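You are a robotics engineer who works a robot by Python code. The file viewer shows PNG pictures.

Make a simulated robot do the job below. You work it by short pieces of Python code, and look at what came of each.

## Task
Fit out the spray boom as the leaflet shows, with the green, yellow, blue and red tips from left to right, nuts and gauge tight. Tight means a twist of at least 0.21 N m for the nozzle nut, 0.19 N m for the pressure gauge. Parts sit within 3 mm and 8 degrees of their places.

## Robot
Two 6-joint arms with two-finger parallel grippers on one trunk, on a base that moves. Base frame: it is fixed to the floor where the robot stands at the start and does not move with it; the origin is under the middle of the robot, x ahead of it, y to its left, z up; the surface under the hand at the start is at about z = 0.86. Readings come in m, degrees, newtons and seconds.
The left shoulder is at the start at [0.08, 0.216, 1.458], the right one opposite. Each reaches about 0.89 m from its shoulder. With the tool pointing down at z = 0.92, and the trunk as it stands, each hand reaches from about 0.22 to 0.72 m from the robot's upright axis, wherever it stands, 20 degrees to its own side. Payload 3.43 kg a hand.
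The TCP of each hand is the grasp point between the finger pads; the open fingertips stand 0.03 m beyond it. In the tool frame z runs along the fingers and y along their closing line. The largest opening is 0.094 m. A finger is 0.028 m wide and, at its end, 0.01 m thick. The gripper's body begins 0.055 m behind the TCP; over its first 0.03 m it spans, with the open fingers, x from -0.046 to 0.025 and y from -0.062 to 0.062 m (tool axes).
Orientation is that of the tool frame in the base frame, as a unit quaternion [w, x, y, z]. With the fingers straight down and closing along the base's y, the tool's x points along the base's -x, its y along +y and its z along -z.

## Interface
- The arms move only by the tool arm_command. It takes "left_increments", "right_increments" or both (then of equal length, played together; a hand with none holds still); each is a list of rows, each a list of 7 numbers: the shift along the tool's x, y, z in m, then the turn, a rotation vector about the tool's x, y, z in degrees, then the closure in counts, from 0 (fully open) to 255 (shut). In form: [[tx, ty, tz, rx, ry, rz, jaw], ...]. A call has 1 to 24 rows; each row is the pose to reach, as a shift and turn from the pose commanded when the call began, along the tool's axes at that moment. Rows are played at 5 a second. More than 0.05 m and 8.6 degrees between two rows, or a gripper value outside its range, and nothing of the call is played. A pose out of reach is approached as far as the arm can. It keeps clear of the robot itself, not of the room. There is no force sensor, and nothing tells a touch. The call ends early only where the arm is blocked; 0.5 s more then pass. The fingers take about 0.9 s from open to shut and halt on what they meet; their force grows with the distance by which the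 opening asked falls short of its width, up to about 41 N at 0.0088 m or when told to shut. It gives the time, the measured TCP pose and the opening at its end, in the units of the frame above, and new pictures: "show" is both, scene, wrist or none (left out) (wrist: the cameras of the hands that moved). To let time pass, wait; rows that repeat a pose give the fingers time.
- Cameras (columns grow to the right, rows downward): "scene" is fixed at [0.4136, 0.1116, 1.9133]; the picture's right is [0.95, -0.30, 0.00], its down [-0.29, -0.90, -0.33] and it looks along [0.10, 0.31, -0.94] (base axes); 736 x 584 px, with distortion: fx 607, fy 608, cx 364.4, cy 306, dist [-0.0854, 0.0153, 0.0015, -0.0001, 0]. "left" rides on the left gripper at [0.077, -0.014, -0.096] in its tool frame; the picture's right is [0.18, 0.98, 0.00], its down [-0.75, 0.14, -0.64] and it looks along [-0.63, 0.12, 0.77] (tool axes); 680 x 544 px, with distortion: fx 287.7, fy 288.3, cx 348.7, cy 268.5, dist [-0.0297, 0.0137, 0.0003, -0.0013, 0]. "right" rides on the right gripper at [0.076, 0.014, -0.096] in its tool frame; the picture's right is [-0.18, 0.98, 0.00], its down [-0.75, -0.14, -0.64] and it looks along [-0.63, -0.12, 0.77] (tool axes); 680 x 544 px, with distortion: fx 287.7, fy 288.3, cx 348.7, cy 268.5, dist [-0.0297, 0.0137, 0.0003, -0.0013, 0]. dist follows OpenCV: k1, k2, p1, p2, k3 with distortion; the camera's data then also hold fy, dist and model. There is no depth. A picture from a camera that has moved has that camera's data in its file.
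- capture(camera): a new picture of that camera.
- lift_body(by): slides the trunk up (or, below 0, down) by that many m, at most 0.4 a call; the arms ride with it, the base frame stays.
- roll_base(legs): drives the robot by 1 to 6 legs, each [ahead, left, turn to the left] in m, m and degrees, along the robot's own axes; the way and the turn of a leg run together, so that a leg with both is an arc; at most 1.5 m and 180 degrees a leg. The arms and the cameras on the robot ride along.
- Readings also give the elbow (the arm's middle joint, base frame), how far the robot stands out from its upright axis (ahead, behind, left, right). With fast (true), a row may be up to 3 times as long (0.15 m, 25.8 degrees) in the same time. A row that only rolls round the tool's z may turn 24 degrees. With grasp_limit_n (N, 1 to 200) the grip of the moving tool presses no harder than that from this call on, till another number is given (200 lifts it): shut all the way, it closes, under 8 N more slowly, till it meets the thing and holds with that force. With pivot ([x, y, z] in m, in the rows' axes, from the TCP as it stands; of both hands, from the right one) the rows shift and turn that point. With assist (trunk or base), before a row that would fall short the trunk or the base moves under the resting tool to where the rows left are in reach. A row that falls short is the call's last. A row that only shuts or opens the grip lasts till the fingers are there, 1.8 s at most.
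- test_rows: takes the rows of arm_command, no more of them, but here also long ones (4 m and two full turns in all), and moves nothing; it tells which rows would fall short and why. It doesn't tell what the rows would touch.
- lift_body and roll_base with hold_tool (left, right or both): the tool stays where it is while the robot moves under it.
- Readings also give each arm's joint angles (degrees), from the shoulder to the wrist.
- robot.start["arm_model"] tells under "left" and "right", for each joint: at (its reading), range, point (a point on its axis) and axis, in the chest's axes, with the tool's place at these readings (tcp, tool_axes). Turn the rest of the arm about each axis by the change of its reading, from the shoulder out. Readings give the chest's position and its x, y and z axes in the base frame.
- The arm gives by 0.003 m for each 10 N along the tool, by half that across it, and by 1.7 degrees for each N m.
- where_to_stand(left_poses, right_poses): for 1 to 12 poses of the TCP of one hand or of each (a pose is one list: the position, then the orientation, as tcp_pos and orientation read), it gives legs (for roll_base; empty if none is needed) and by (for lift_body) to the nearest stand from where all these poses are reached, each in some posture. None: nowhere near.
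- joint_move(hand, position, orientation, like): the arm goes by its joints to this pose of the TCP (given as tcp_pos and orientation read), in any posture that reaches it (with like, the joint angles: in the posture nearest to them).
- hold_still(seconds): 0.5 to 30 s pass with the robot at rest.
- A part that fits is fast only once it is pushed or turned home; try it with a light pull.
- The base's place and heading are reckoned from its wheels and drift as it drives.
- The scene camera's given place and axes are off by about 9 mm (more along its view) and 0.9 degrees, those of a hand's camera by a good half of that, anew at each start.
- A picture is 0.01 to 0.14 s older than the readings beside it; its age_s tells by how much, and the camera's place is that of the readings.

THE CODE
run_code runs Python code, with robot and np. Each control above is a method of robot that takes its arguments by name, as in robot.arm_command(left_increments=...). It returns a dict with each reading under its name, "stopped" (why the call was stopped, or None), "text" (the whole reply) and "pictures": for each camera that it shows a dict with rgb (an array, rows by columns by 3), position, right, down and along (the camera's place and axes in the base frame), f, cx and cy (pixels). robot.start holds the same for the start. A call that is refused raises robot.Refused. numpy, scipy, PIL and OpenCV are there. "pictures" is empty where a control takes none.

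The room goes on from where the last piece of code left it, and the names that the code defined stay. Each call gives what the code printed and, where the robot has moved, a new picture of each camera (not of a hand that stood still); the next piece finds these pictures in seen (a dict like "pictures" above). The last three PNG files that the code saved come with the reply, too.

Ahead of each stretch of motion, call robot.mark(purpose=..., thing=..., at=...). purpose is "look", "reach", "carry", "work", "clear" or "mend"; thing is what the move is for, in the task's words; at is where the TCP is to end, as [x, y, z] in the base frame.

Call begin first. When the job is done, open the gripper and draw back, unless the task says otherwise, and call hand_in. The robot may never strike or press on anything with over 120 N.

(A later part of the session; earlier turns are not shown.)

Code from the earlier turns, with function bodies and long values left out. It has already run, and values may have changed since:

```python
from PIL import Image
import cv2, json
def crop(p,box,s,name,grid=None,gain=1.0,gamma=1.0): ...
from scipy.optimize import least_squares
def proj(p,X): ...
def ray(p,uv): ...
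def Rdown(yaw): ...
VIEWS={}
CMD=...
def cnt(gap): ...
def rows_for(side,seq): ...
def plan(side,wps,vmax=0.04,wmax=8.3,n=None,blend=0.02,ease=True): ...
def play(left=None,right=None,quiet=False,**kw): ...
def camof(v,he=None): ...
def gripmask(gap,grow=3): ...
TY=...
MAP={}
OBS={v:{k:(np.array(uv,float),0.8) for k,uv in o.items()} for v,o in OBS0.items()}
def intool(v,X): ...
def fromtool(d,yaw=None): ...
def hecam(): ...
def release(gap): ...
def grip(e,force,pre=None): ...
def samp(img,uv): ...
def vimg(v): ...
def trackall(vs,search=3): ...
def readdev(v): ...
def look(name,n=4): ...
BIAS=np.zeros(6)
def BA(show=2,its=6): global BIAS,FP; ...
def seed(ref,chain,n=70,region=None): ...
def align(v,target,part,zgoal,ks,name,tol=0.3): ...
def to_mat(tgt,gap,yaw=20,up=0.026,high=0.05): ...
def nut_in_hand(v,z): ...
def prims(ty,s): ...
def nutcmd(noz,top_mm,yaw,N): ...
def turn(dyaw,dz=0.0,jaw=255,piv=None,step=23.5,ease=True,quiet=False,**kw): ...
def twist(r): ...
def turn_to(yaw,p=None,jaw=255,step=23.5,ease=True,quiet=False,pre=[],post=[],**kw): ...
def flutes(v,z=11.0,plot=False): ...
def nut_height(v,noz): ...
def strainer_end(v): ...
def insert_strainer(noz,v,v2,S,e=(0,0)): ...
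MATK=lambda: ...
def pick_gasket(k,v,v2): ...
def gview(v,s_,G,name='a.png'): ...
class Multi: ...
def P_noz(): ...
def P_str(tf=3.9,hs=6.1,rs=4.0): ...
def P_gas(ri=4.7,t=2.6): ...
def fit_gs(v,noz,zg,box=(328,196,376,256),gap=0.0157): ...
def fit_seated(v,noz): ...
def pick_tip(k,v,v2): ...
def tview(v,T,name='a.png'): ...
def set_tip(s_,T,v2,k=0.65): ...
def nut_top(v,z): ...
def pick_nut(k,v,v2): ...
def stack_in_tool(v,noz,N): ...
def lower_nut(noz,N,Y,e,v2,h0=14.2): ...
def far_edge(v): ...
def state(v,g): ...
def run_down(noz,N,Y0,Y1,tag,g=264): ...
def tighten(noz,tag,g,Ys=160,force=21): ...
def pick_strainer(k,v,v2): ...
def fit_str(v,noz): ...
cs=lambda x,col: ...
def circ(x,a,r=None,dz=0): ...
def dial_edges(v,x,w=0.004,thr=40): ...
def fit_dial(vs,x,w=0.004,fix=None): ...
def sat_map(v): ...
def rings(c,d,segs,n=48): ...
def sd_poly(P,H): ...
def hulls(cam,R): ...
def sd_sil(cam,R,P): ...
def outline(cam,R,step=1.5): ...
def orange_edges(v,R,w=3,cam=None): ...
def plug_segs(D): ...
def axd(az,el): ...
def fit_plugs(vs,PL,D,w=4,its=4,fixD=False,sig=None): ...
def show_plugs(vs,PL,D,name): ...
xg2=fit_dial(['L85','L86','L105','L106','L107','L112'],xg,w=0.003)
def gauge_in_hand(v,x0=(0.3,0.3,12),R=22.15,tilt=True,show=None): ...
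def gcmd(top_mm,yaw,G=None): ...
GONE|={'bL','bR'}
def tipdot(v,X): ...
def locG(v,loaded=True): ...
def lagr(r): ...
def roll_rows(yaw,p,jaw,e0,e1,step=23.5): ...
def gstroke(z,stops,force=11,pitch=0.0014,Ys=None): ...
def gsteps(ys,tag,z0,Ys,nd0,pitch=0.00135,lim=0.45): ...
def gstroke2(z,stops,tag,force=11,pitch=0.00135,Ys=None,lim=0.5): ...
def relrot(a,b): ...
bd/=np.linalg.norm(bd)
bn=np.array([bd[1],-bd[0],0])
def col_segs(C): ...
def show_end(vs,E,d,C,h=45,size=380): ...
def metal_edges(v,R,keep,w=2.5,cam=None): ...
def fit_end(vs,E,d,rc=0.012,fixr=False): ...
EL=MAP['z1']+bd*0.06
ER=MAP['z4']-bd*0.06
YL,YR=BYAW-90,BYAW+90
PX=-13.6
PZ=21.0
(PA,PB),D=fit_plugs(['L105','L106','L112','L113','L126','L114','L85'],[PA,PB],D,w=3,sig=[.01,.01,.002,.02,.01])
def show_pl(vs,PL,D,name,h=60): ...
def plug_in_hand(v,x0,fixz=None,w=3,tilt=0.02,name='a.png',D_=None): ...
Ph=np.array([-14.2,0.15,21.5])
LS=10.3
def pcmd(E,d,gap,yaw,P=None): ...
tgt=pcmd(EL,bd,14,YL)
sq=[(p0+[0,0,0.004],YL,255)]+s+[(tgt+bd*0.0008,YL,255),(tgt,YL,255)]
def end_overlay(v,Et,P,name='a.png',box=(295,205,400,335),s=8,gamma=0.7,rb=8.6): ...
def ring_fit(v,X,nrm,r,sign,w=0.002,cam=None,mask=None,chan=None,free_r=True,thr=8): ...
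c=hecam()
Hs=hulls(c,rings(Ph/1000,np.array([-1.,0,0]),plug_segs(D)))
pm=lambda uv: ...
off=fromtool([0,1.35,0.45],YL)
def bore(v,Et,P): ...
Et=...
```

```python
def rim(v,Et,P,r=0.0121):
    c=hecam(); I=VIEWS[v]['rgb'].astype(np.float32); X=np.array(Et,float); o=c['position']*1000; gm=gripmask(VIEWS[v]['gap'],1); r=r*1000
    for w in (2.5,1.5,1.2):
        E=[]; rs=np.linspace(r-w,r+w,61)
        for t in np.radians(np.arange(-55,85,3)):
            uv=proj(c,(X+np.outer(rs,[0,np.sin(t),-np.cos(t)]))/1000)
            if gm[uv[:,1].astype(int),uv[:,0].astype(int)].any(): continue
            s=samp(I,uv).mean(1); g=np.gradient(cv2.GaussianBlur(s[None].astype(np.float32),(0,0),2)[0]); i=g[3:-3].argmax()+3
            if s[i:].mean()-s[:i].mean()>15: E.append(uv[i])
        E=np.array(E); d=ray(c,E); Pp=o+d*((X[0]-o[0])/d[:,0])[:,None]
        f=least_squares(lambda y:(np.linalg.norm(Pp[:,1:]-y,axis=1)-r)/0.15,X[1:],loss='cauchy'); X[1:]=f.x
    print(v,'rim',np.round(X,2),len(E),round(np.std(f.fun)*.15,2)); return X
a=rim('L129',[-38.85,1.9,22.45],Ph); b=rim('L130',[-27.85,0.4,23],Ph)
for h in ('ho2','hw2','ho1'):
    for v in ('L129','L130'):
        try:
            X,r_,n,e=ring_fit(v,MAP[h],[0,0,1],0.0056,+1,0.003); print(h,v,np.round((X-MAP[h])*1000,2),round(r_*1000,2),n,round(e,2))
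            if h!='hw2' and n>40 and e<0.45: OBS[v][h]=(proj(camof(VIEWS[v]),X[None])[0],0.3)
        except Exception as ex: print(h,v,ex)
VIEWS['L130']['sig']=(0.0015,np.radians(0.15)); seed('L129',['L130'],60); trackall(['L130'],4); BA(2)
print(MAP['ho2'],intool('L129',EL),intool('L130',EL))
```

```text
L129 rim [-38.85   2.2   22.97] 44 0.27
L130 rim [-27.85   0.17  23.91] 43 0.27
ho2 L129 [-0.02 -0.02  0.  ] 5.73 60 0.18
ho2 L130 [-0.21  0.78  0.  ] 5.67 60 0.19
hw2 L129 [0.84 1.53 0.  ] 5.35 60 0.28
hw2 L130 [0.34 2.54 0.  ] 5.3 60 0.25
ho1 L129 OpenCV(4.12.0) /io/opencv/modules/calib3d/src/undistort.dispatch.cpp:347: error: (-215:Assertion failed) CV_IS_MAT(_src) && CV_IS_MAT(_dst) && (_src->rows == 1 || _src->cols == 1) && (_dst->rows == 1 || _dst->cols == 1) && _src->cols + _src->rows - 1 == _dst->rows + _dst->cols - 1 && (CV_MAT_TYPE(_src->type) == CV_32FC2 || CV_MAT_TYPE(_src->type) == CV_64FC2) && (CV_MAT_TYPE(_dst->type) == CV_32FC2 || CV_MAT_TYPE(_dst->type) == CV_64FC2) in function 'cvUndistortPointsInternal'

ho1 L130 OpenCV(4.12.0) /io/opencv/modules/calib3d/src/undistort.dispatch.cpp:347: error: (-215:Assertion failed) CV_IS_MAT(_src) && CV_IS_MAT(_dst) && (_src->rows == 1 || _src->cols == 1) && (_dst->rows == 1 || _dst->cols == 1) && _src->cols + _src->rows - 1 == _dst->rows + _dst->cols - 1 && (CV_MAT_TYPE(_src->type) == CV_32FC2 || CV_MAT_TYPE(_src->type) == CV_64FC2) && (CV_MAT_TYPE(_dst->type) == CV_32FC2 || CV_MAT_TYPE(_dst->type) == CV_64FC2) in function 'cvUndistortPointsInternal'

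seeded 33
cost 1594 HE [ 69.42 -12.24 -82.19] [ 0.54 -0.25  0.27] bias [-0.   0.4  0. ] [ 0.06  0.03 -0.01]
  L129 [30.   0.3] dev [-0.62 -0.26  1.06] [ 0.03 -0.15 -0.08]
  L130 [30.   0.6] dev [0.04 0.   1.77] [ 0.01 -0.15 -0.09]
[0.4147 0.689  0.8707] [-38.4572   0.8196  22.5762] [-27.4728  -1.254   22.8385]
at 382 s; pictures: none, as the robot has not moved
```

```python
off=off+fromtool([0,-0.2,1.25],YL)
r=play([(pcmd(EL,bd,g_,YL)+off,YL,255) for g_ in (2.2,0,-2,-3.5)]); look('L131',8)
def locP(v,E):
    VIEWS[v]['sig']=(0.004,np.radians(0.8)); VIEWS[v]['dev']=readdev(v)-BIAS; trackall([v],5); BA(0,3); trackall([v],2); BA(1,3); d=VIEWS[v]['dev']
    R=Rdown(VIEWS[v]['cmd']['yaw']); print('dev in tool',np.round(R.T@d[:3]*1000,2),np.round(R.T@np.degrees(d[3:]),2),'reading',np.round(R.T@readdev(v)[:3]*1000,2),'end in tool',np.round(intool(v,E),2)); return intool(v,E)
Et=locP('L131',EL)
end_overlay('L131',Et+[0,1.2,0],Ph,rb=8.9);
```

```text
t=383.7 cmd=[0.5309 0.7538 0.9289] yaw=-69.9 meas-cmd mm=[-0.8 -0.4  1.8] rot=[ 0.03 -0.16 -0.19] gap=0.0264 q=[49.8, 37.3, 0.0, 51.1, 0.1, -88.2, -119.9] chest=1.4473
cost 1606 HE [ 69.42 -12.24 -82.18] [ 0.54 -0.25  0.27] bias [-0.   0.4  0. ] [ 0.06  0.03 -0.01]
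  L131 [24.   0.7] dev [-0.09 -0.2   1.81] [ 0.03 -0.13 -0.11]
dev in tool [-0.16 -0.15 -1.81] [-0.13 -0.01  0.11] reading [ 0.12 -0.51 -1.77] end in tool [-20.84  -0.86  21.62]
at 384 s; pictures: scene, left, a.png
```

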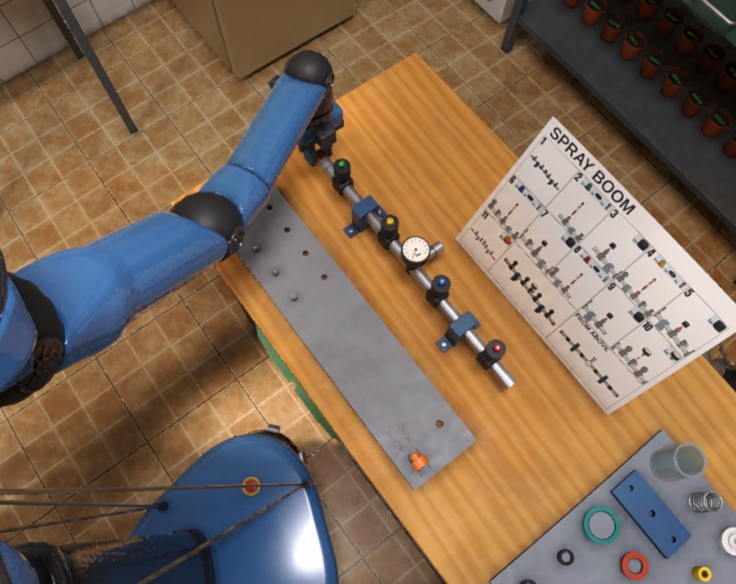

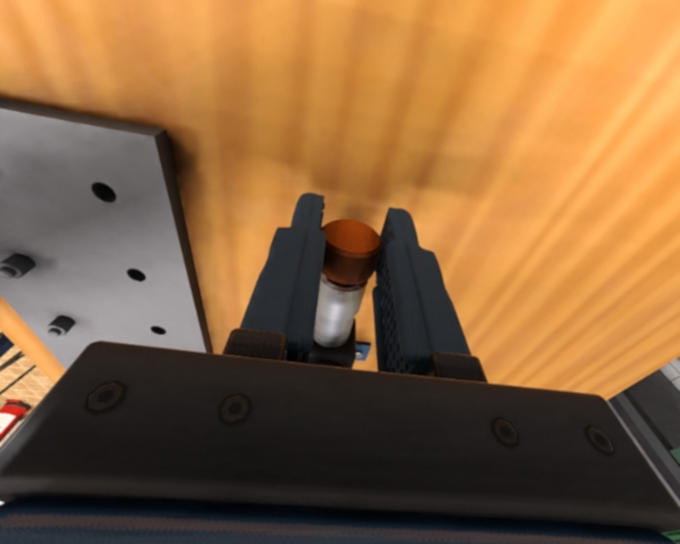

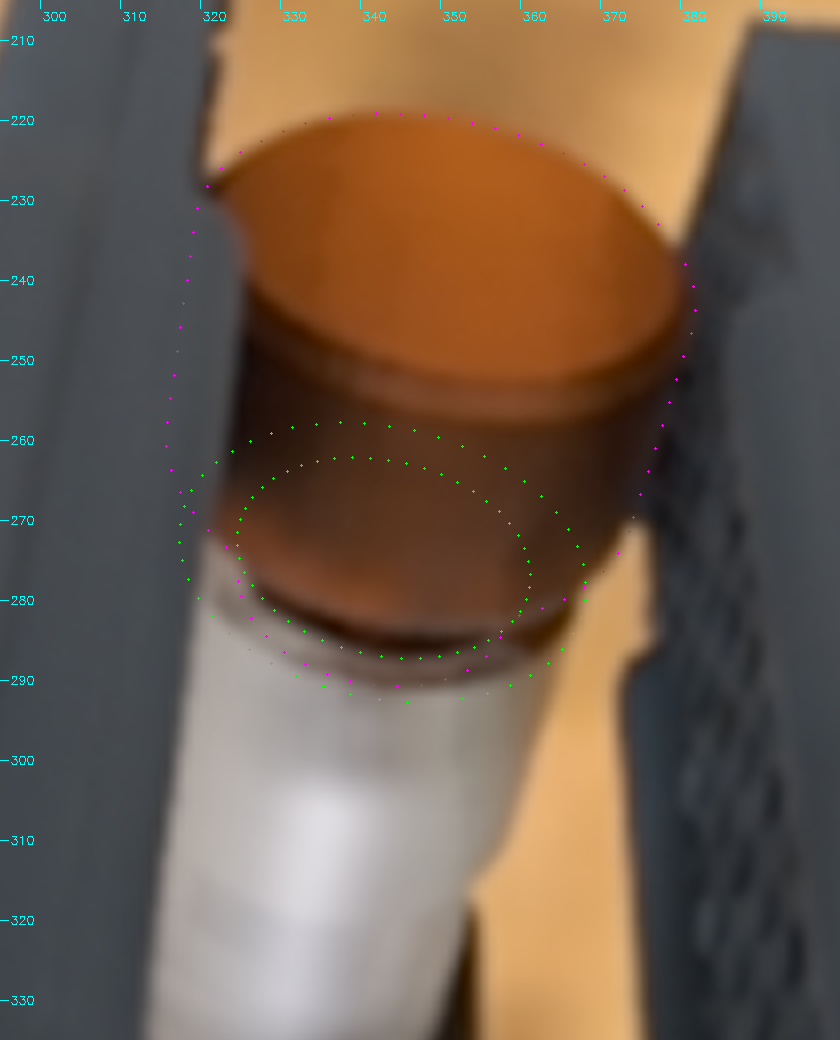

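```python
r=play([(pcmd(EL,bd,g_,YL)+off,YL,255) for g_ in (-6,-8.5,-10.8,-12.8)]); look('L132',8)
Et=locP('L132',EL)
end_overlay('L132',Et+[0,1.2,0],Ph,rb=8.9);
```

```text
t=384.8 cmd=[0.5341 0.745  0.9289] yaw=-69.9 meas-cmd mm=[-1.9  2.7  2.2] rot=[ 0.12 -0.23 -0.19] gap=0.0264 q=[49.1, 36.3, 0.0, 53.0, 0.0, -89.0, -119.3] chest=1.4477
cost 1623 HE [ 69.42 -12.23 -82.16] [ 0.54 -0.25  0.27] bias [-0.   0.4  0. ] [ 0.06  0.03 -0.01]
  L132 [23.   0.7] dev [-1.34  2.71  1.8 ] [ 0.14 -0.21 -0.11]
dev in tool [ 3.01 -0.33 -1.8 ] [-0.25  0.06  0.11] reading [ 3.23 -0.93 -1.09] end in tool [-14.73  -0.74  21.58]
at 385 s; pictures: scene, left, a.png
```

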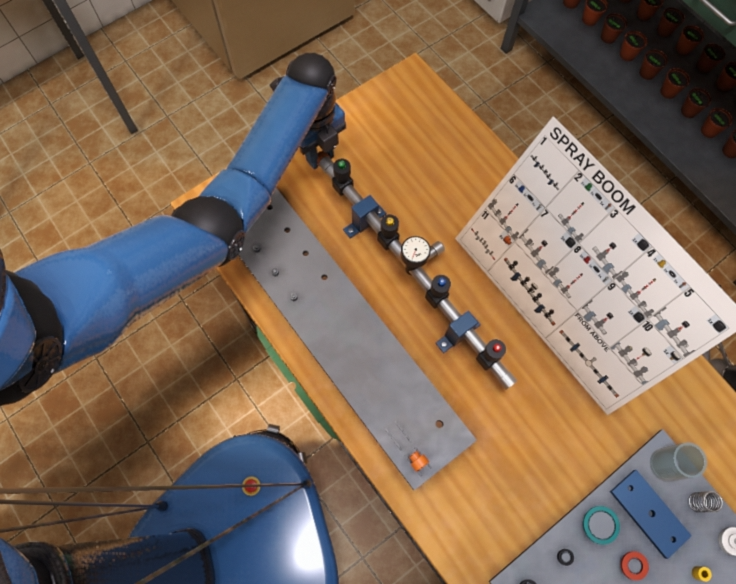

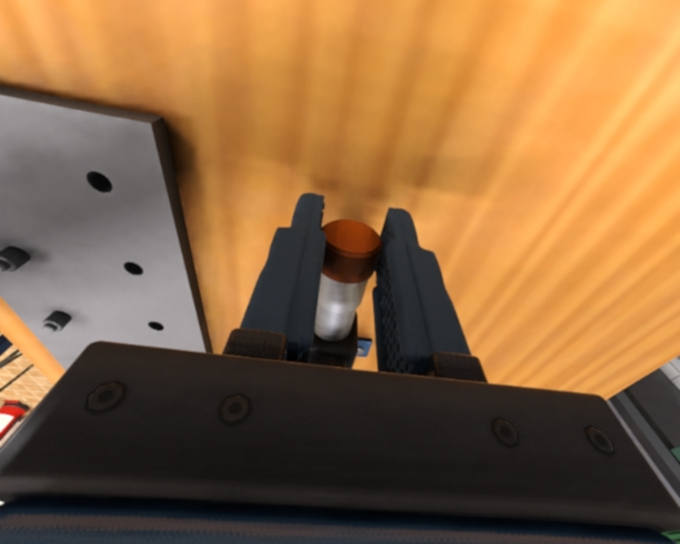

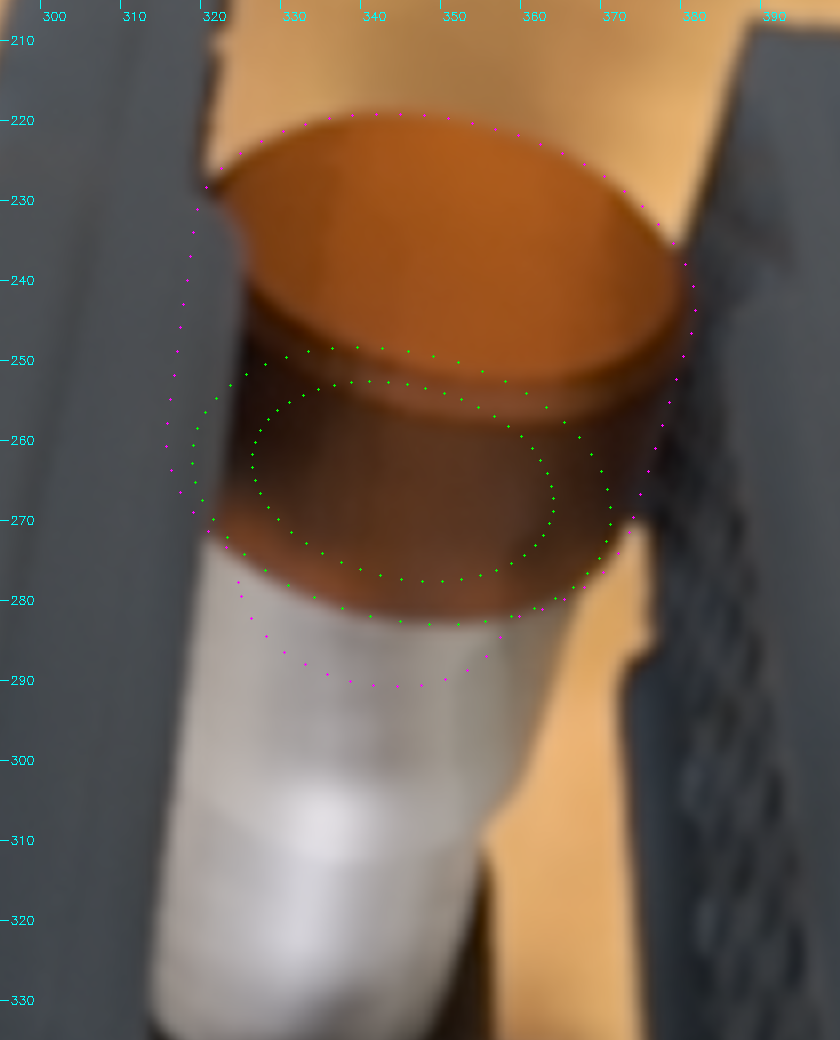

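```python
r=play([(pcmd(EL,bd,g_,YL)+off,YL,255) for g_ in (-13.7,-14.3)]); look('L133',8)
Et=locP('L133',EL)
def head_edge(v):
    I=VIEWS[v]['rgb'].astype(np.float32); o=[]
    for u,v0,v1 in ((344,213,226),(349,277,289)):
        t=np.arange(v0,v1,0.05); s=np.mean([samp(I,np.c_[np.full(len(t),u+k),t]).mean(1) for k in(-2,-1,0,1,2)],0); g=np.abs(np.gradient(cv2.GaussianBlur(s[None].astype(np.float32),(0,0),10)[0])); o.append(t[g[20:-20].argmax()+20])
    return np.round(o,2)
for v in ('L129','L131','L132','L133'): print(v,head_edge(v))
Image.fromarray(np.hstack([crop(VIEWS[v],(305,210,390,350),6,None,10,gamma=0.7) for v in('L132','L133')])).save('a.png')
```

```text
t=385.2 cmd=[0.5346 0.7436 0.9289] yaw=-69.9 meas-cmd mm=[-2.4  4.1  2.2] rot=[ 0.12 -0.23 -0.19] gap=0.0264 q=[49.1, 36.2, 0.0, 53.0, 0.0, -88.9, -119.3] chest=1.4476
cost 1631 HE [ 69.42 -12.23 -82.15] [ 0.54 -0.25  0.27] bias [-0.   0.4  0. ] [ 0.06  0.03 -0.01]
  L133 [22.   0.6] dev [-1.91  3.91  1.66] [ 0.22 -0.26 -0.17]
dev in tool [ 4.33 -0.45 -1.66] [-0.32  0.12  0.17] reading [ 4.77 -0.96 -1.07] end in tool [-14.57  -0.63  21.43]
L129 [218.95 282.5 ]
L131 [218.9 286.9]
L132 [218.95 283.  ]
L133 [218.95 283.05]
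at 385 s; pictures: scene, a.png
```

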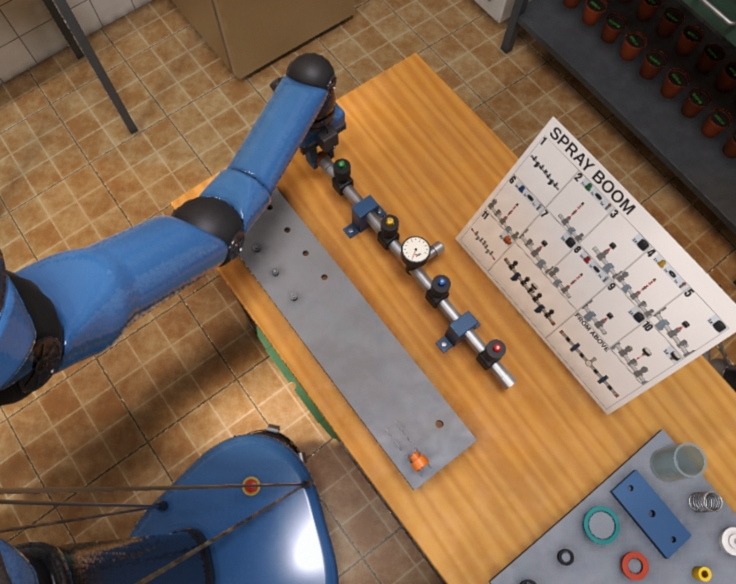

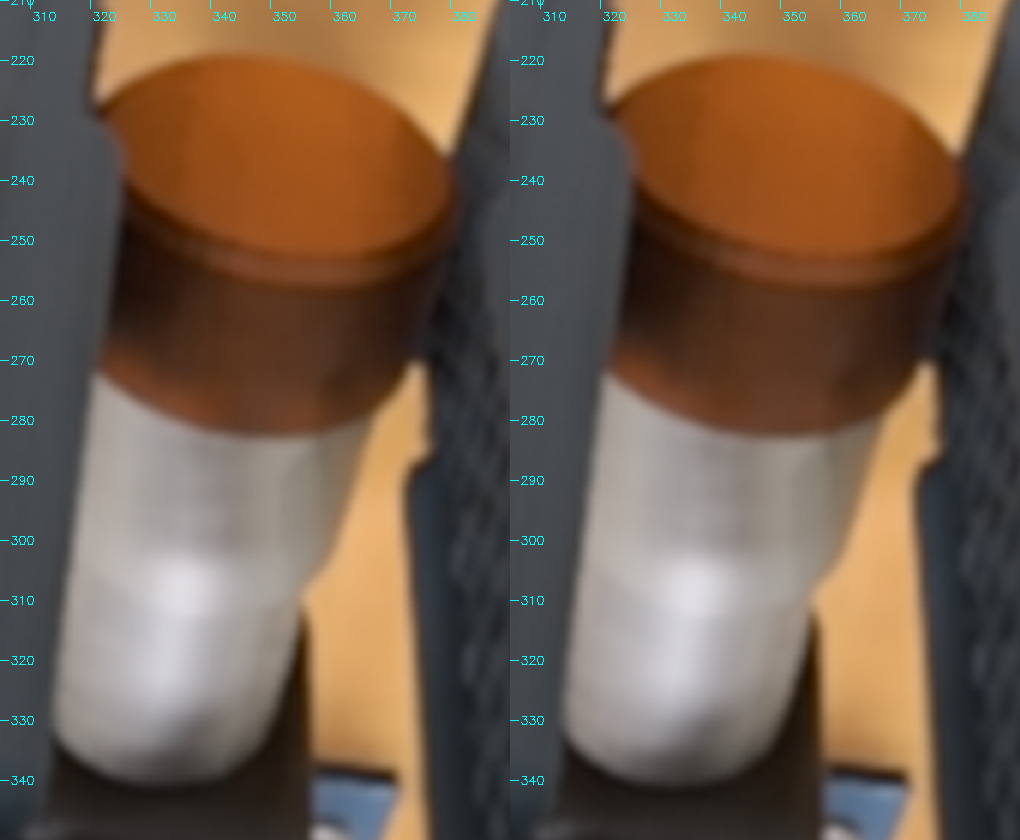

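```python
r=play([(pcmd(EL,bd,g_,YL)+off,YL,255) for g_ in (-11,-8.8)]); look('L134',8)
Et=locP('L134',EL)
def collar_edge(v):
    I=VIEWS[v]['rgb'].astype(np.float32); t=np.arange(333,350,0.05); s=np.mean([samp(I,np.c_[np.full(len(t),333+k),t]).mean(1) for k in(-2,-1,0,1,2)],0); g=-np.gradient(cv2.GaussianBlur(s[None].astype(np.float32),(0,0),10)[0]); return round(t[g[20:-20].argmax()+20],2)
for v in ('L132','L133','L134'): print(v,head_edge(v),collar_edge(v))
```

```text
t=385.9 cmd=[0.5327 0.7488 0.9289] yaw=-69.9 meas-cmd mm=[-0.6 -0.8  2.4] rot=[ 0.12 -0.23 -0.35] gap=0.0264 q=[49.4, 36.6, 0.0, 52.2, 0.1, -88.6, -119.6] chest=1.4481
cost 1638 HE [ 69.42 -12.23 -82.14] [ 0.54 -0.25  0.27] bias [-0.   0.4  0. ] [ 0.06  0.03 -0.01]
  L134 [21.   0.6] dev [-0.21 -1.09  1.82] [ 0.16 -0.24 -0.26]
dev in tool [-0.95 -0.57 -1.82] [-0.28  0.07  0.26] reading [-0.45 -0.97 -1.26] end in tool [-14.78  -0.46  21.6 ]
L132 [218.95 283.  ] 334.75
L133 [218.95 283.05] 334.75
L134 [218.95 283.05] 334.65
at 386 s; pictures: scene
```

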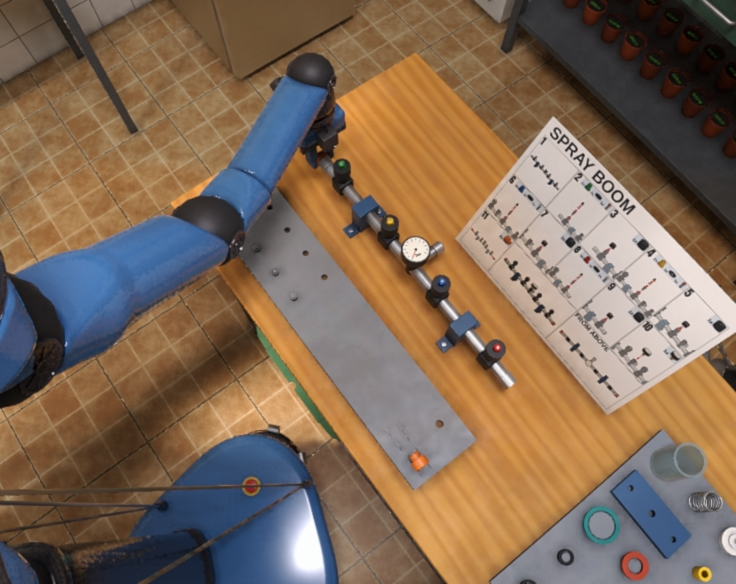

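```python
robot.mark(purpose='clear',thing='end plug',at=list(CMD['left']['p']+[0,0,0.035]))
release(0.044); look('L135',6)
shB=PB[:3].copy(); tB=shB-fromtool([PX,0.15,PZ],YR); print(tB)
robot.mark(purpose='reach',thing='end plug',at=list(tB))
p0=CMD['left']['p'].copy(); a=p0+[0,0,0.036]; w=a-bn*0.12; w[2]=0.965; b=tB+[0,0,0.05]
s=plan('left',[(a,None,None),(w,YL+15,None),(b,YR,cnt(0.042)),(tB+[0,0,0.008],YR,None)],vmax=0.042,blend=0.03)+[(tB+[0,0,0.002],YR,cnt(0.042)),(tB,YR,cnt(0.042))]
for q in s: d=q[0]-EL; print(round(d@bn*1000),round(d@bd*1000),round(q[0][2],3),round(q[1]),end=' | ')
print(len(s))
r=play(s); look('L136',8); print(VIEWS['L136']['dev'][:3]*2000)
x=plug_in_hand('L136',[PX,0,21.3],fixz=21.3)
```

```text
[0.5394 0.148  0.9067]
1 16 0.949 -70 | -27 16 0.965 -66 | -68 16 0.965 -61 | -108 12 0.965 -55 | -123 -11 0.965 -47 | -127 -39 0.964 -39 | -131 -67 0.964 -31 | -135 -95 0.963 -23 | -139 -123 0.963 -15 | -143 -151 0.963 -6 | -147 -179 0.962 2 | -151 -207 0.962 10 | -155 -234 0.961 18 | -159 -262 0.961 26 | -163 -290 0.961 34 | -166 -318 0.96 42 | -170 -346 0.96 51 | -174 -374 0.959 59 | -178 -402 0.959 67 | -182 -430 0.958 75 | -186 -458 0.958 83 | -190 -486 0.958 91 | -194 -514 0.957 99 | -198 -541 0.953 107 | -200 -551 0.929 110 | -200 -551 0.915 110 | -200 -551 0.909 110 | -200 -551 0.907 110 | 28
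t=393.3 cmd=[0.5394 0.148  0.9067] yaw=110.1 meas-cmd mm=[-1.1 -1.2 -0.2] rot=[-0.09  0.07 -0.19] gap=0.0424 q=[-24.9, 8.9, 0.0, 90.7, 0.1, -99.6, 134.8] chest=1.4466
[-0.2939 -0.7153 -0.5064]
L136 plug [-15.33  -0.19  22.11   0.43   0.89] n 93 rms 0.77
at 393 s; pictures: scene, left, a.png
```

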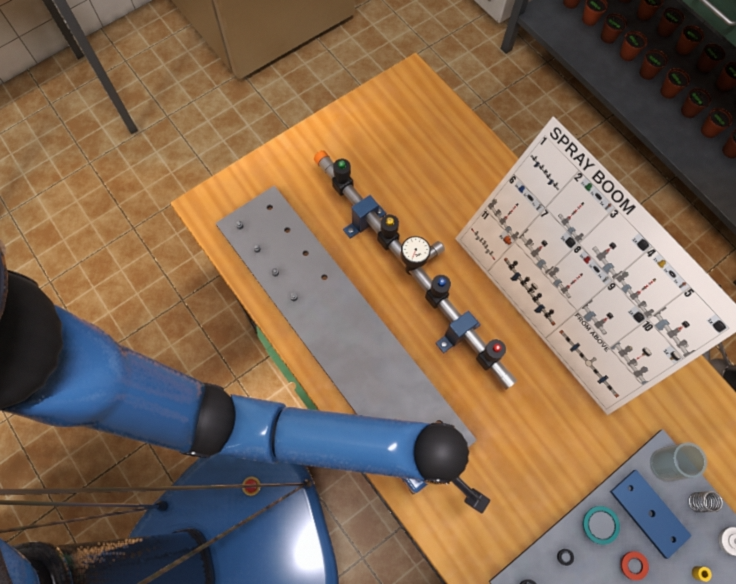

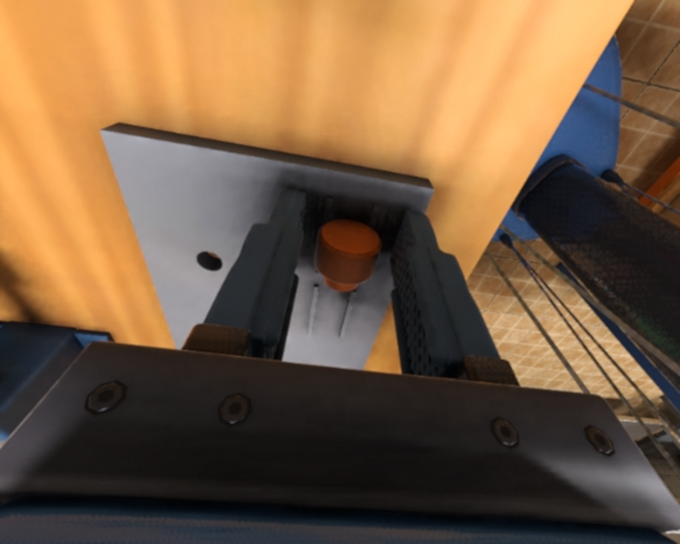

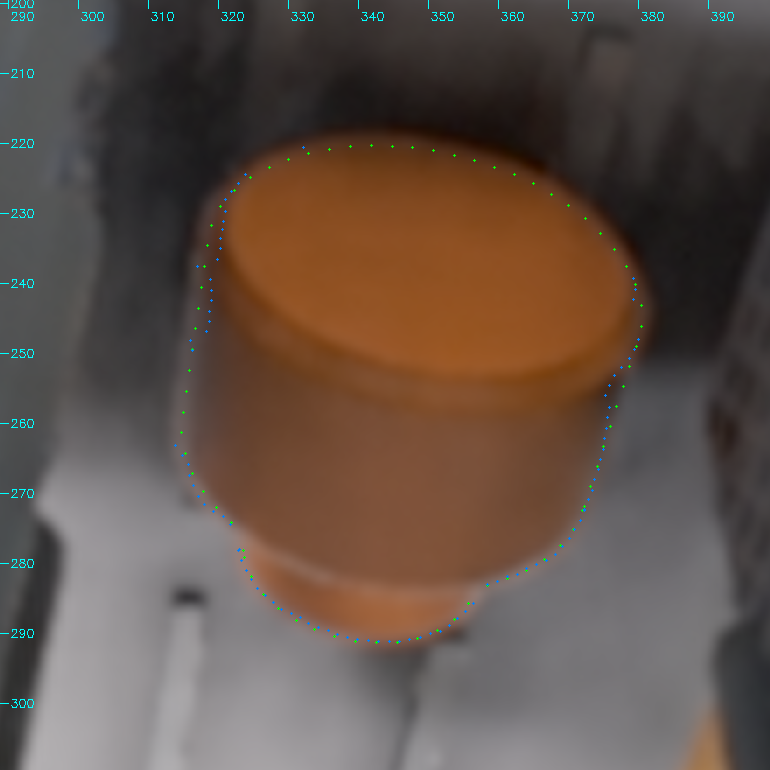

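```python
r=grip(np.array([-0.4,-0.3,0]),28); look('L137',8); print(VIEWS['L137']['dev'][:3]*2000, head_edge('L137'), head_edge('L128'))
assert 0.025<r['left_finger_gap']<0.028
PhA=Ph.copy(); Ph=np.array([-14.4,0.15,21.0])
tgt=pcmd(ER,-bd,14,YR); p0=CMD['left']['p'].copy()
w1=p0+[0,0,0.035]; w3=tgt-bd*0.008-bn*0.03+[0,0,0.006]
c=dict(CMD['left']); CMD['left']=dict(c,p=p0+[0,0,0.004]); s=plan('left',[(w1,None,None),(w3,None,None),(tgt-bd*0.003,None,None)],vmax=0.038,blend=0.04); CMD['left']=c
sq=[(p0+[0,0,0.004],YR,255)]+s+[(tgt-bd*0.0008,YR,255),(tgt,YR,255)]
for q in sq: d=q[0]-ER; print(round(d@bn*1000),round(d@bd*1000),round(q[0][2],3),end=' | ')
t=robot.test_rows(left_increments=rows_for('left',sq))['text']; print(t[:300]); assert 'every row' in t
robot.mark(purpose='carry',thing='end plug',at=list(tgt))
r=play(sq); look('L138',8); print(VIEWS['L138']['dev'][:3]*2000, intool('L138',ER), head_edge('L138'))
end_overlay('L138',intool('L138',ER),Ph,rb=8.9);
```

```text
t=395.1 cmd=[0.5395 0.1485 0.9067] yaw=110.1 meas-cmd mm=[-1.3 -1.6 -0.4] rot=[-0.03  0.16 -0.19] gap=0.0269 q=[-24.9, 8.8, 0.0, 90.6, 0.1, -99.6, 134.8] chest=1.4466
[-0.5658 -1.0872 -0.7401] [220.4  285.05] [218.5 282.8]
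-199 -10 0.911 | -199 -10 0.928 | -175 -16 0.94 | -140 -23 0.94 | -106 -30 0.939 | -71 -38 0.937 | -36 -44 0.936 | -12 -44 0.932 | 0 -42 0.93 | 0 -40 0.93 | 0 -39 0.93 | every row is in reach
t=397.5 cmd=[0.7365 0.1905 0.9301] yaw=110.1 meas-cmd mm=[-0.6 -1.7 -0.2] rot=[-0.03  0.16 -0.19] gap=0.0269 q=[-13.0, 43.2, 0.0, 40.0, 0.1, -83.3, 122.9] chest=1.4466
[-0.2524 -1.6231 -0.6641] [-39.4298  -0.2569  20.6463] [220.1  286.95]
at 398 s; pictures: scene, left, a.png
```

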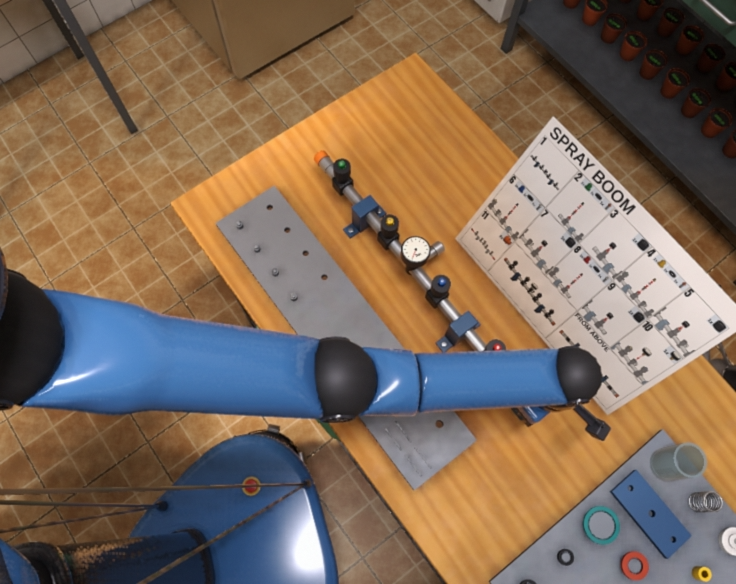

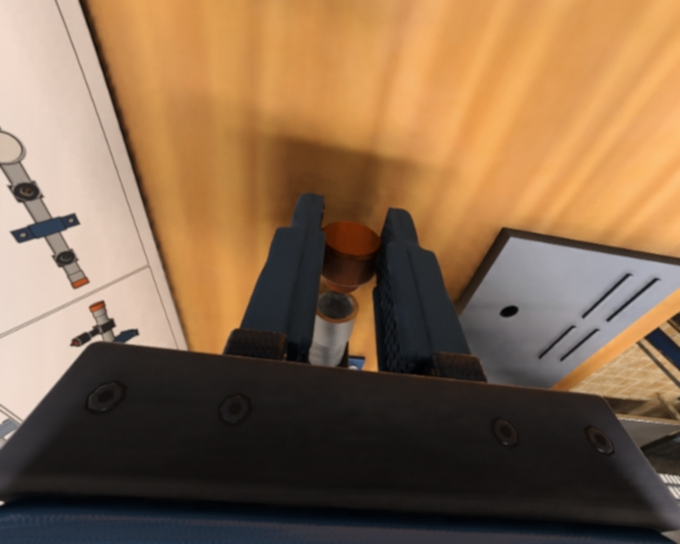

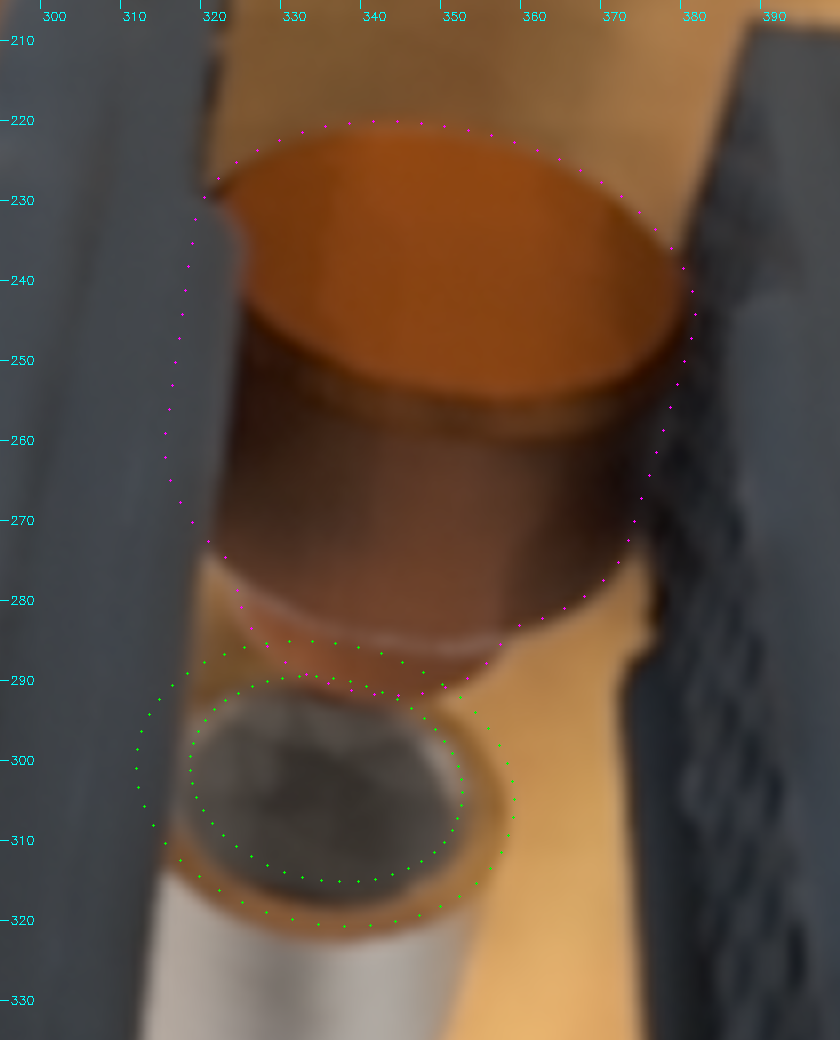

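```python
Ph=np.array([-14.4,0.15,20.5])
h='hG'; MAP[h]=np.r_[xg2[:2],0.8707]; TY[h]='hole'; GONE.add(h)
for v in ('L114','L115','L116','L128','L136','L137','L138'):
    try:
        X,r_,n,e=ring_fit(v,MAP[h],[0,0,1],0.007,+1,0.003); print(h,v,np.round((X-MAP[h])*1000,2),round(r_*1000,2),n,round(e,2))
        if n>50 and e<0.5: OBS[v][h]=(proj(camof(VIEWS[v]),X[None])[0],0.3)
    except Exception as ex: print(h,v,'fail')
for v in ('L136','L137','L138'): VIEWS[v]['sig']=(0.0015,np.radians(0.15))
trackall(['L138'],4); BA(3); Et=intool('L138',ER); print(Et,MAP[h]-np.r_[xg2[:2],0.8707])
for dx in (0,-1): rim('L138',Et+[dx,0,-1-dx],Ph)
c=hecam(); Hs=hulls(c,rings(Ph/1000,np.array([-1.,0,0]),plug_segs(D))); pm=lambda uv:min(sd_poly(uv,H).min() for H in Hs)<1.0
X,r_,n,e=ring_fit('L138',(Et+[0,0,-1.5])/1000,[1.,0,0],0.0089,+1,0.0015,cam=c,mask=pm,chan=np.array([1.,0,-1.]),free_r=False); print(np.round(X*1000,2),n,round(e,2))
print('rim check on the left end, when the plug was in line:'); rim('L131',[-20.84,0.2,21.6],PhA)
```

```text
hG L114 [-0.18 -0.83  0.  ] 6.11 60 0.38
hG L115 [-0.13 -1.33  0.  ] 6.1 60 0.45
hG L116 [ 0.14 -1.09  0.  ] 6.1 60 0.42
hG L128 fail
hG L136 fail
hG L137 [0.77 1.22 0.  ] 6.34 39 0.18
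hG L138 [-0.31  1.26  0.  ] 6.33 60 0.34
cost 1648 HE [ 69.41 -12.23 -82.13] [ 0.54 -0.25  0.27] bias [-0.1  0.3  0. ] [ 0.05  0.03 -0.01]
  L136 [0 0] dev [-0.2  -0.87 -0.42] [-0.13  0.02 -0.08]
  L137 [0 0] dev [-0.42 -1.17 -0.61] [-0.13  0.05 -0.09]
  L138 [1.  0.4] dev [-0.31 -2.33 -0.75] [-0.14  0.1  -0.02]
[-40.8114  -0.9803  20.1776] [ 0.0001 -0.0007  0.    ]
L138 rim [-40.81  -0.22  20.11] 43 0.18
L138 rim [-41.81  -0.13  20.95] 43 0.19
[-40.81   0.14  19.78] 47 0.45
rim check on the left end, when the plug was in line:
L131 rim [-20.84   0.38  22.27] 44 0.21
at 398 s; pictures: none, as the robot has not moved
```

```python
offR=fromtool([-1.9,-0.45,-1.1],YR)
robot.mark(purpose='work',thing='end plug',at=list(pcmd(ER,-bd,-LS,YR)))
r=play([(pcmd(ER,-bd,g_,YR)+offR,YR,255) for g_ in (11,6,3.6,3)]); look('L139',8); print(VIEWS['L139']['dev'][:3]*2000)
X,r_,n,e=ring_fit('L139',MAP['hG'],[0,0,1],0.0063,+1,0.003); print(n,e); OBS['L139']['hG']=(proj(camof(VIEWS['L139']),X[None])[0],0.3)
VIEWS['L139']['sig']=(0.0015,np.radians(0.15)); seed('L138',['L139'],70); trackall(['L139'],4); BA(2); Et=intool('L139',ER); print(intool('L138',ER),Et)
b=rim('L139',[Et[0],0.2,20.8],Ph)
end_overlay('L139',b-[0,0.2,0.5],Ph,rb=8.9);
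```

```text
t=398.6 cmd=[0.7325 0.2028 0.9307] yaw=110.1 meas-cmd mm=[ 1.1 -0.2  1. ] rot=[-0.03  0.16 -0.19] gap=0.0269 q=[-11.8, 41.3, 0.0, 43.8, 0.1, -85.2, 121.7] chest=1.4466
[ 1.7746 -0.1717  0.3376]
60 0.29540701783847956
seeded 50
cost 1679 HE [ 69.4  -12.22 -82.11] [ 0.54 -0.25  0.27] bias [-0.   0.3  0. ] [ 0.05  0.03 -0.01]
  L138 [46.   0.2] dev [ 0.19 -2.7  -0.34] [-0.07  0.07 -0.06]
  L139 [46.   0.3] dev [ 0.71 -0.21  0.03] [-0.11  0.11 -0.13]
[-41.3205  -0.5853  20.622 ] [-26.2678   1.2023  21.6072]
L139 rim [-26.27   0.89  20.  ] 46 0.17
at 399 s; pictures: scene, left, a.png
```

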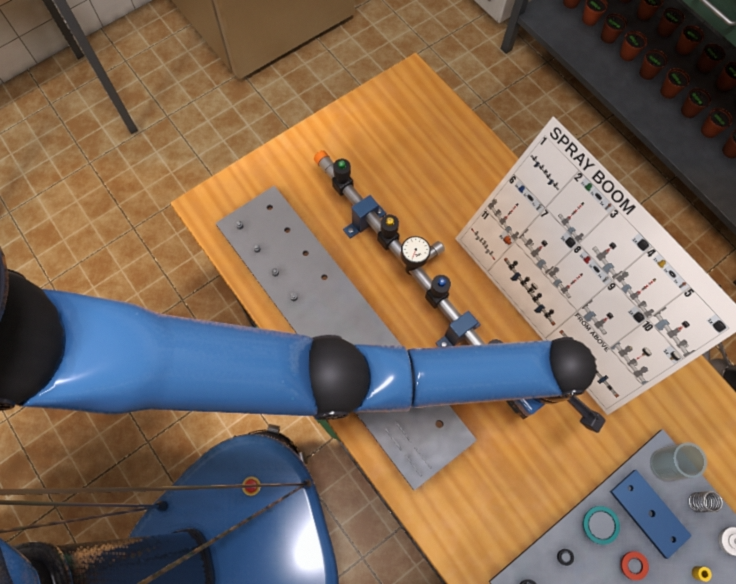

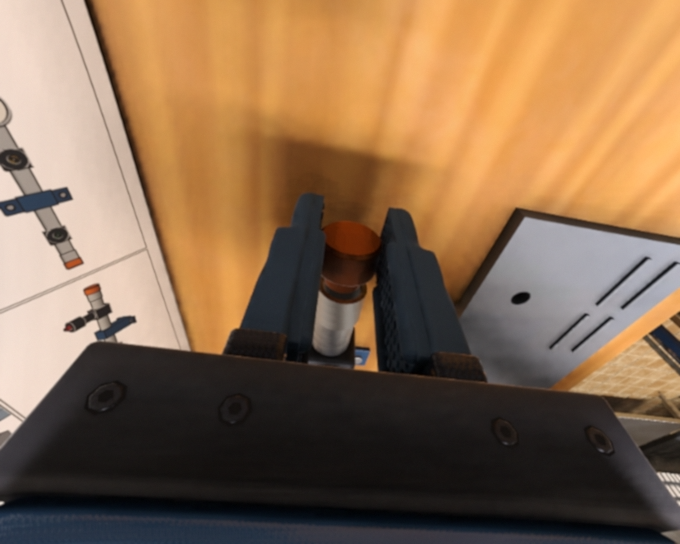

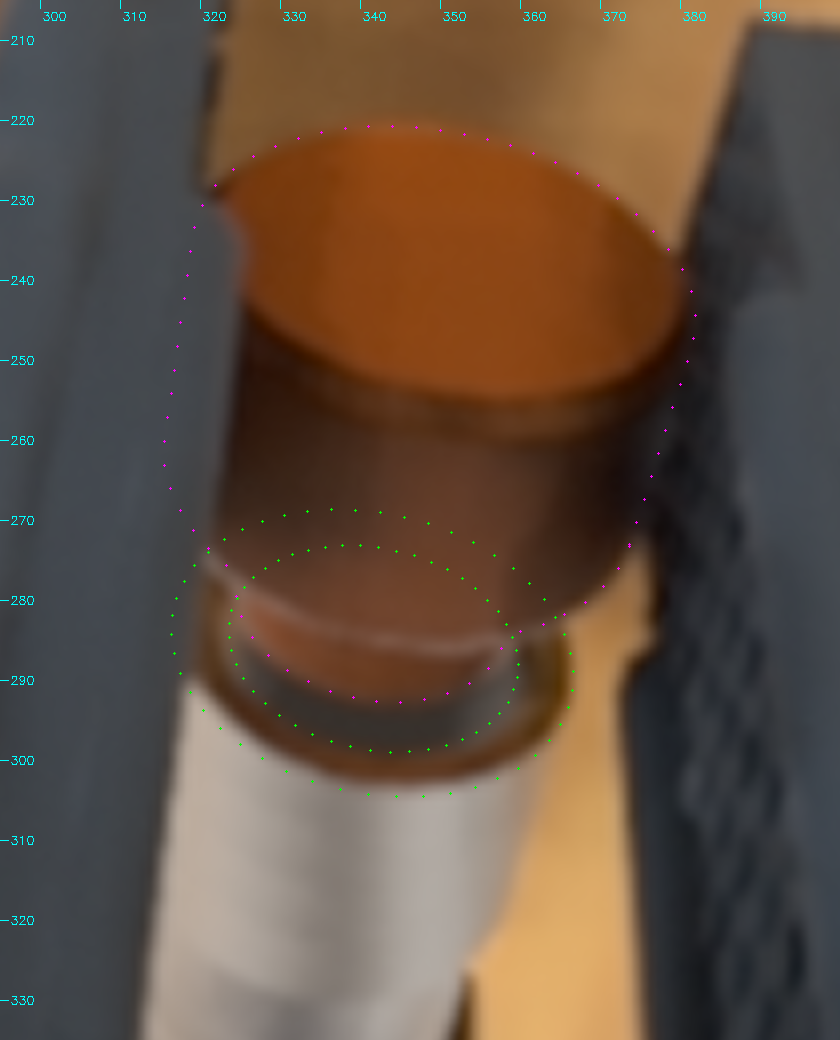

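```python
offR=offR+fromtool([0.5,0.4,-0.2],YR)
r=play([(pcmd(ER,-bd,g_,YR)+offR,YR,255) for g_ in (1.8,0,-2,-3.5)]); look('L140',8)
Et=locP('L140',ER); b=rim('L140',[Ph[0]-LS+3.5,0.2,21],Ph); print(head_edge('L139'),head_edge('L140'))
end_overlay('L140',b-[0,0.2,0.5],Ph,rb=8.9);
```

```text
t=399.7 cmd=[0.73   0.2083 0.9309] yaw=110.1 meas-cmd mm=[ 1.2 -2.3 -0.3] rot=[-0.19  0.13 -0.19] gap=0.0269 q=[-11.4, 40.1, 0.0, 46.0, 0.2, -86.2, 121.3] chest=1.4478
cost 1692 HE [ 69.4  -12.23 -82.08] [ 0.54 -0.25  0.26] bias [-0.   0.3  0. ] [ 0.05  0.03 -0.01]
  L140 [40.   0.4] dev [ 0.64 -1.82 -0.14] [-0.21  0.1  -0.13]
dev in tool [1.93 0.02 0.14] [-0.16  0.16  0.13] reading [ 2.78 -0.93  0.52] end in tool [-21.79   0.17  21.6 ]
L140 rim [-21.2   -0.27  19.64] 43 0.14
[220.1 286.9] [220.05 286.95]
at 400 s; pictures: scene, left, a.png
```

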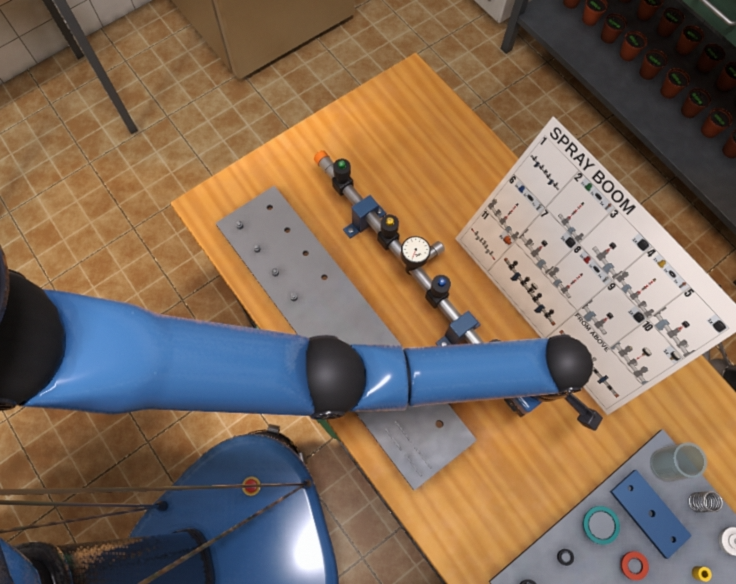

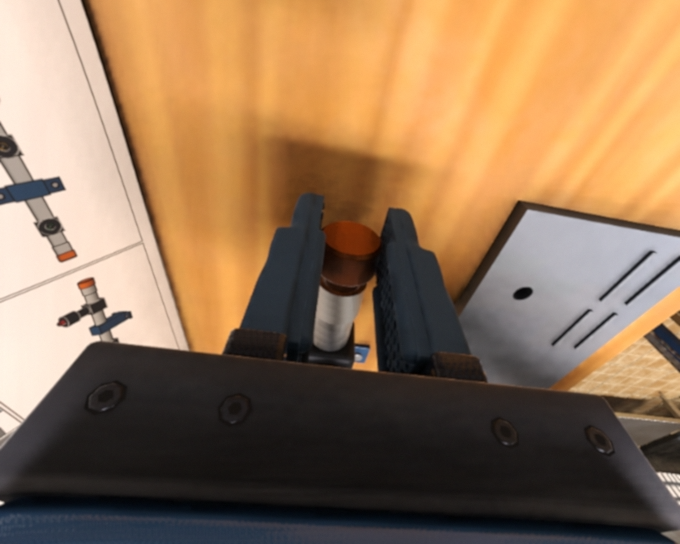

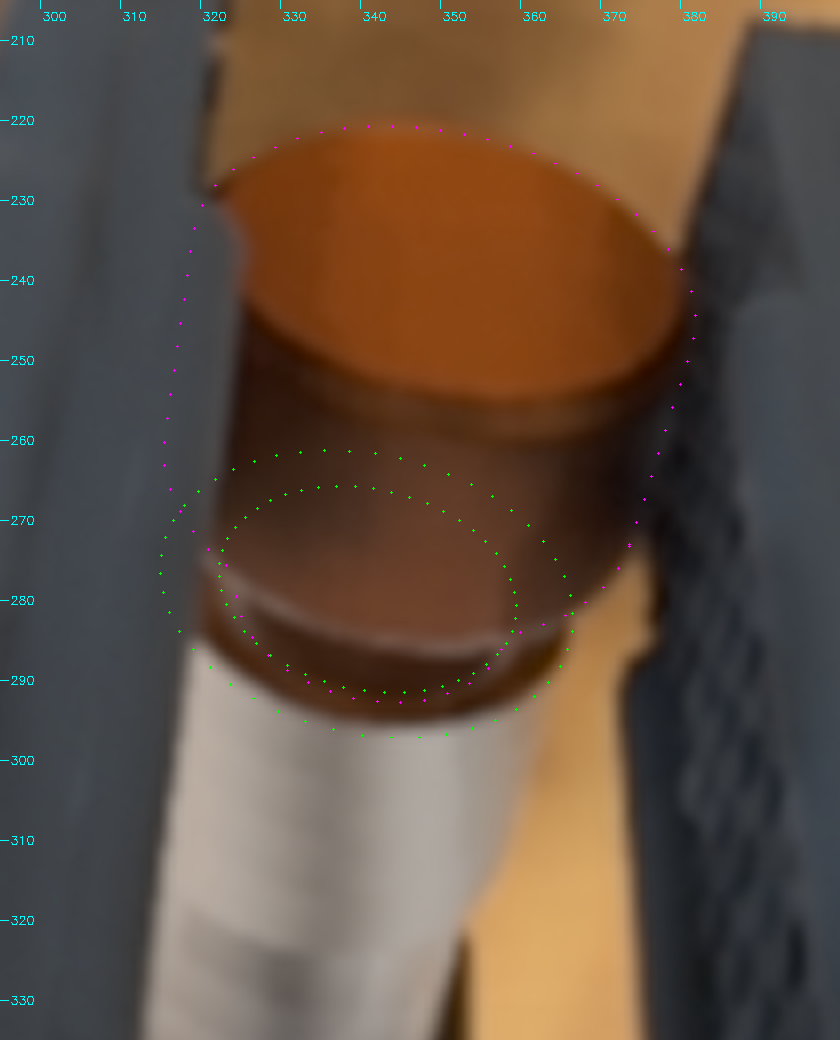

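```python
look('L140b',24)
Image.fromarray(np.hstack([crop(VIEWS[v],(316,268,372,308),9,None,5,gain=g_,gamma=0.6) for v,g_ in(('L139',1.5),('L140b',2.0),('L131',1.5))])).save('a.png')
VIEWS['L140']['rgb']=VIEWS['L140b']['rgb']; del VIEWS['L140b']; del OBS['L140b']
I=VIEWS['L140']['rgb']
for u in (336,343,350): print(u,[tuple(np.round(I[v_,u]).astype(int).tolist()) for v_ in range(284,299)])
for v in ('L138','L139','L140'):
    X,r_,n,e=ring_fit(v,MAP['hG'],[0,0,1],0.0063,+1,0.003); OBS[v]['hG']=(proj(camof(VIEWS[v]),X[None])[0],0.3)
trackall(['L112','L113','L136','L137','L105','L106'],5); BA(0,3); trackall(['L112','L113','L136','L137','L139','L140'],2); BA(5)
for v in ('L138','L139','L140'): Et=intool(v,ER); print(v,Et); rim(v,[Et[0],0.2,20.5],Ph)
for v in ('L129','L130','L131'): Et=intool(v,EL); print(v,Et); rim(v,[Et[0],0.5,22.7],PhA)
```

```text
336 [(59, 35, 25), (43, 22, 13), (33, 15, 7), (31, 14, 6), (30, 13, 6), (30, 13, 4), (34, 14, 4), (42, 19, 7), (49, 23, 9), (49, 23, 10), (56, 35, 24), (76, 60, 51), (92, 79, 72), (96, 86, 78), (95, 86, 78)]
343 [(77, 43, 29), (77, 48, 36), (57, 33, 23), (36, 16, 8), (31, 13, 5), (29, 12, 5), (28, 12, 5), (27, 11, 3), (32, 13, 4), (39, 17, 6), (40, 18, 7), (50, 31, 22), (85, 71, 62), (119, 108, 99), (128, 119, 110)]
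350 [(73, 39, 24), (78, 47, 34), (77, 51, 41), (54, 33, 25), (32, 15, 7), (29, 12, 5), (30, 13, 6), (34, 16, 8), (41, 21, 11), (41, 20, 9), (40, 20, 10), (63, 47, 40), (105, 94, 87), (138, 129, 122), (146, 138, 130)]
cost 1703 HE [ 69.39 -12.2  -82.04] [ 0.55 -0.25  0.27] bias [-0.   0.3  0. ] [ 0.05  0.03 -0.01]
  L136 [0 0] dev [-0.21 -0.86 -0.42] [-0.13  0.02 -0.08]
  L137 [0 0] dev [-0.43 -1.17 -0.61] [-0.12  0.05 -0.09]
  L138 [46.   0.2] dev [ 0.45 -2.28 -0.44] [-0.07  0.11 -0.11]
  L139 [44.   0.4] dev [ 1.26 -0.99 -0.13] [-0.08  0.15 -0.14]
  L140 [42.   0.4] dev [ 0.93 -2.24 -0.34] [-0.18  0.14 -0.14]
L138 [-41.0046  -0.1771  20.5389]
L138 rim [-41.    -0.19  20.39] 43 0.2
L139 [-27.1639   1.4472  21.4604]
L139 rim [-27.16   1.12  20.93] 47 0.18
L140 [-22.2706   0.2866  21.4186]
L140 rim [-22.27  -0.09  20.7 ] 44 0.14
L129 [-38.3634   1.4789  21.9084]
L129 rim [-38.36   2.11  22.7 ] 44 0.28
L130 [-26.8998  -0.8406  22.6344]
L130 rim [-26.9   -0.02  23.04] 43 0.19
L131 [-20.401   -0.5107  21.4486]
L131 rim [-20.4    0.23  21.92] 44 0.21
at 400 s; pictures: a.png
```

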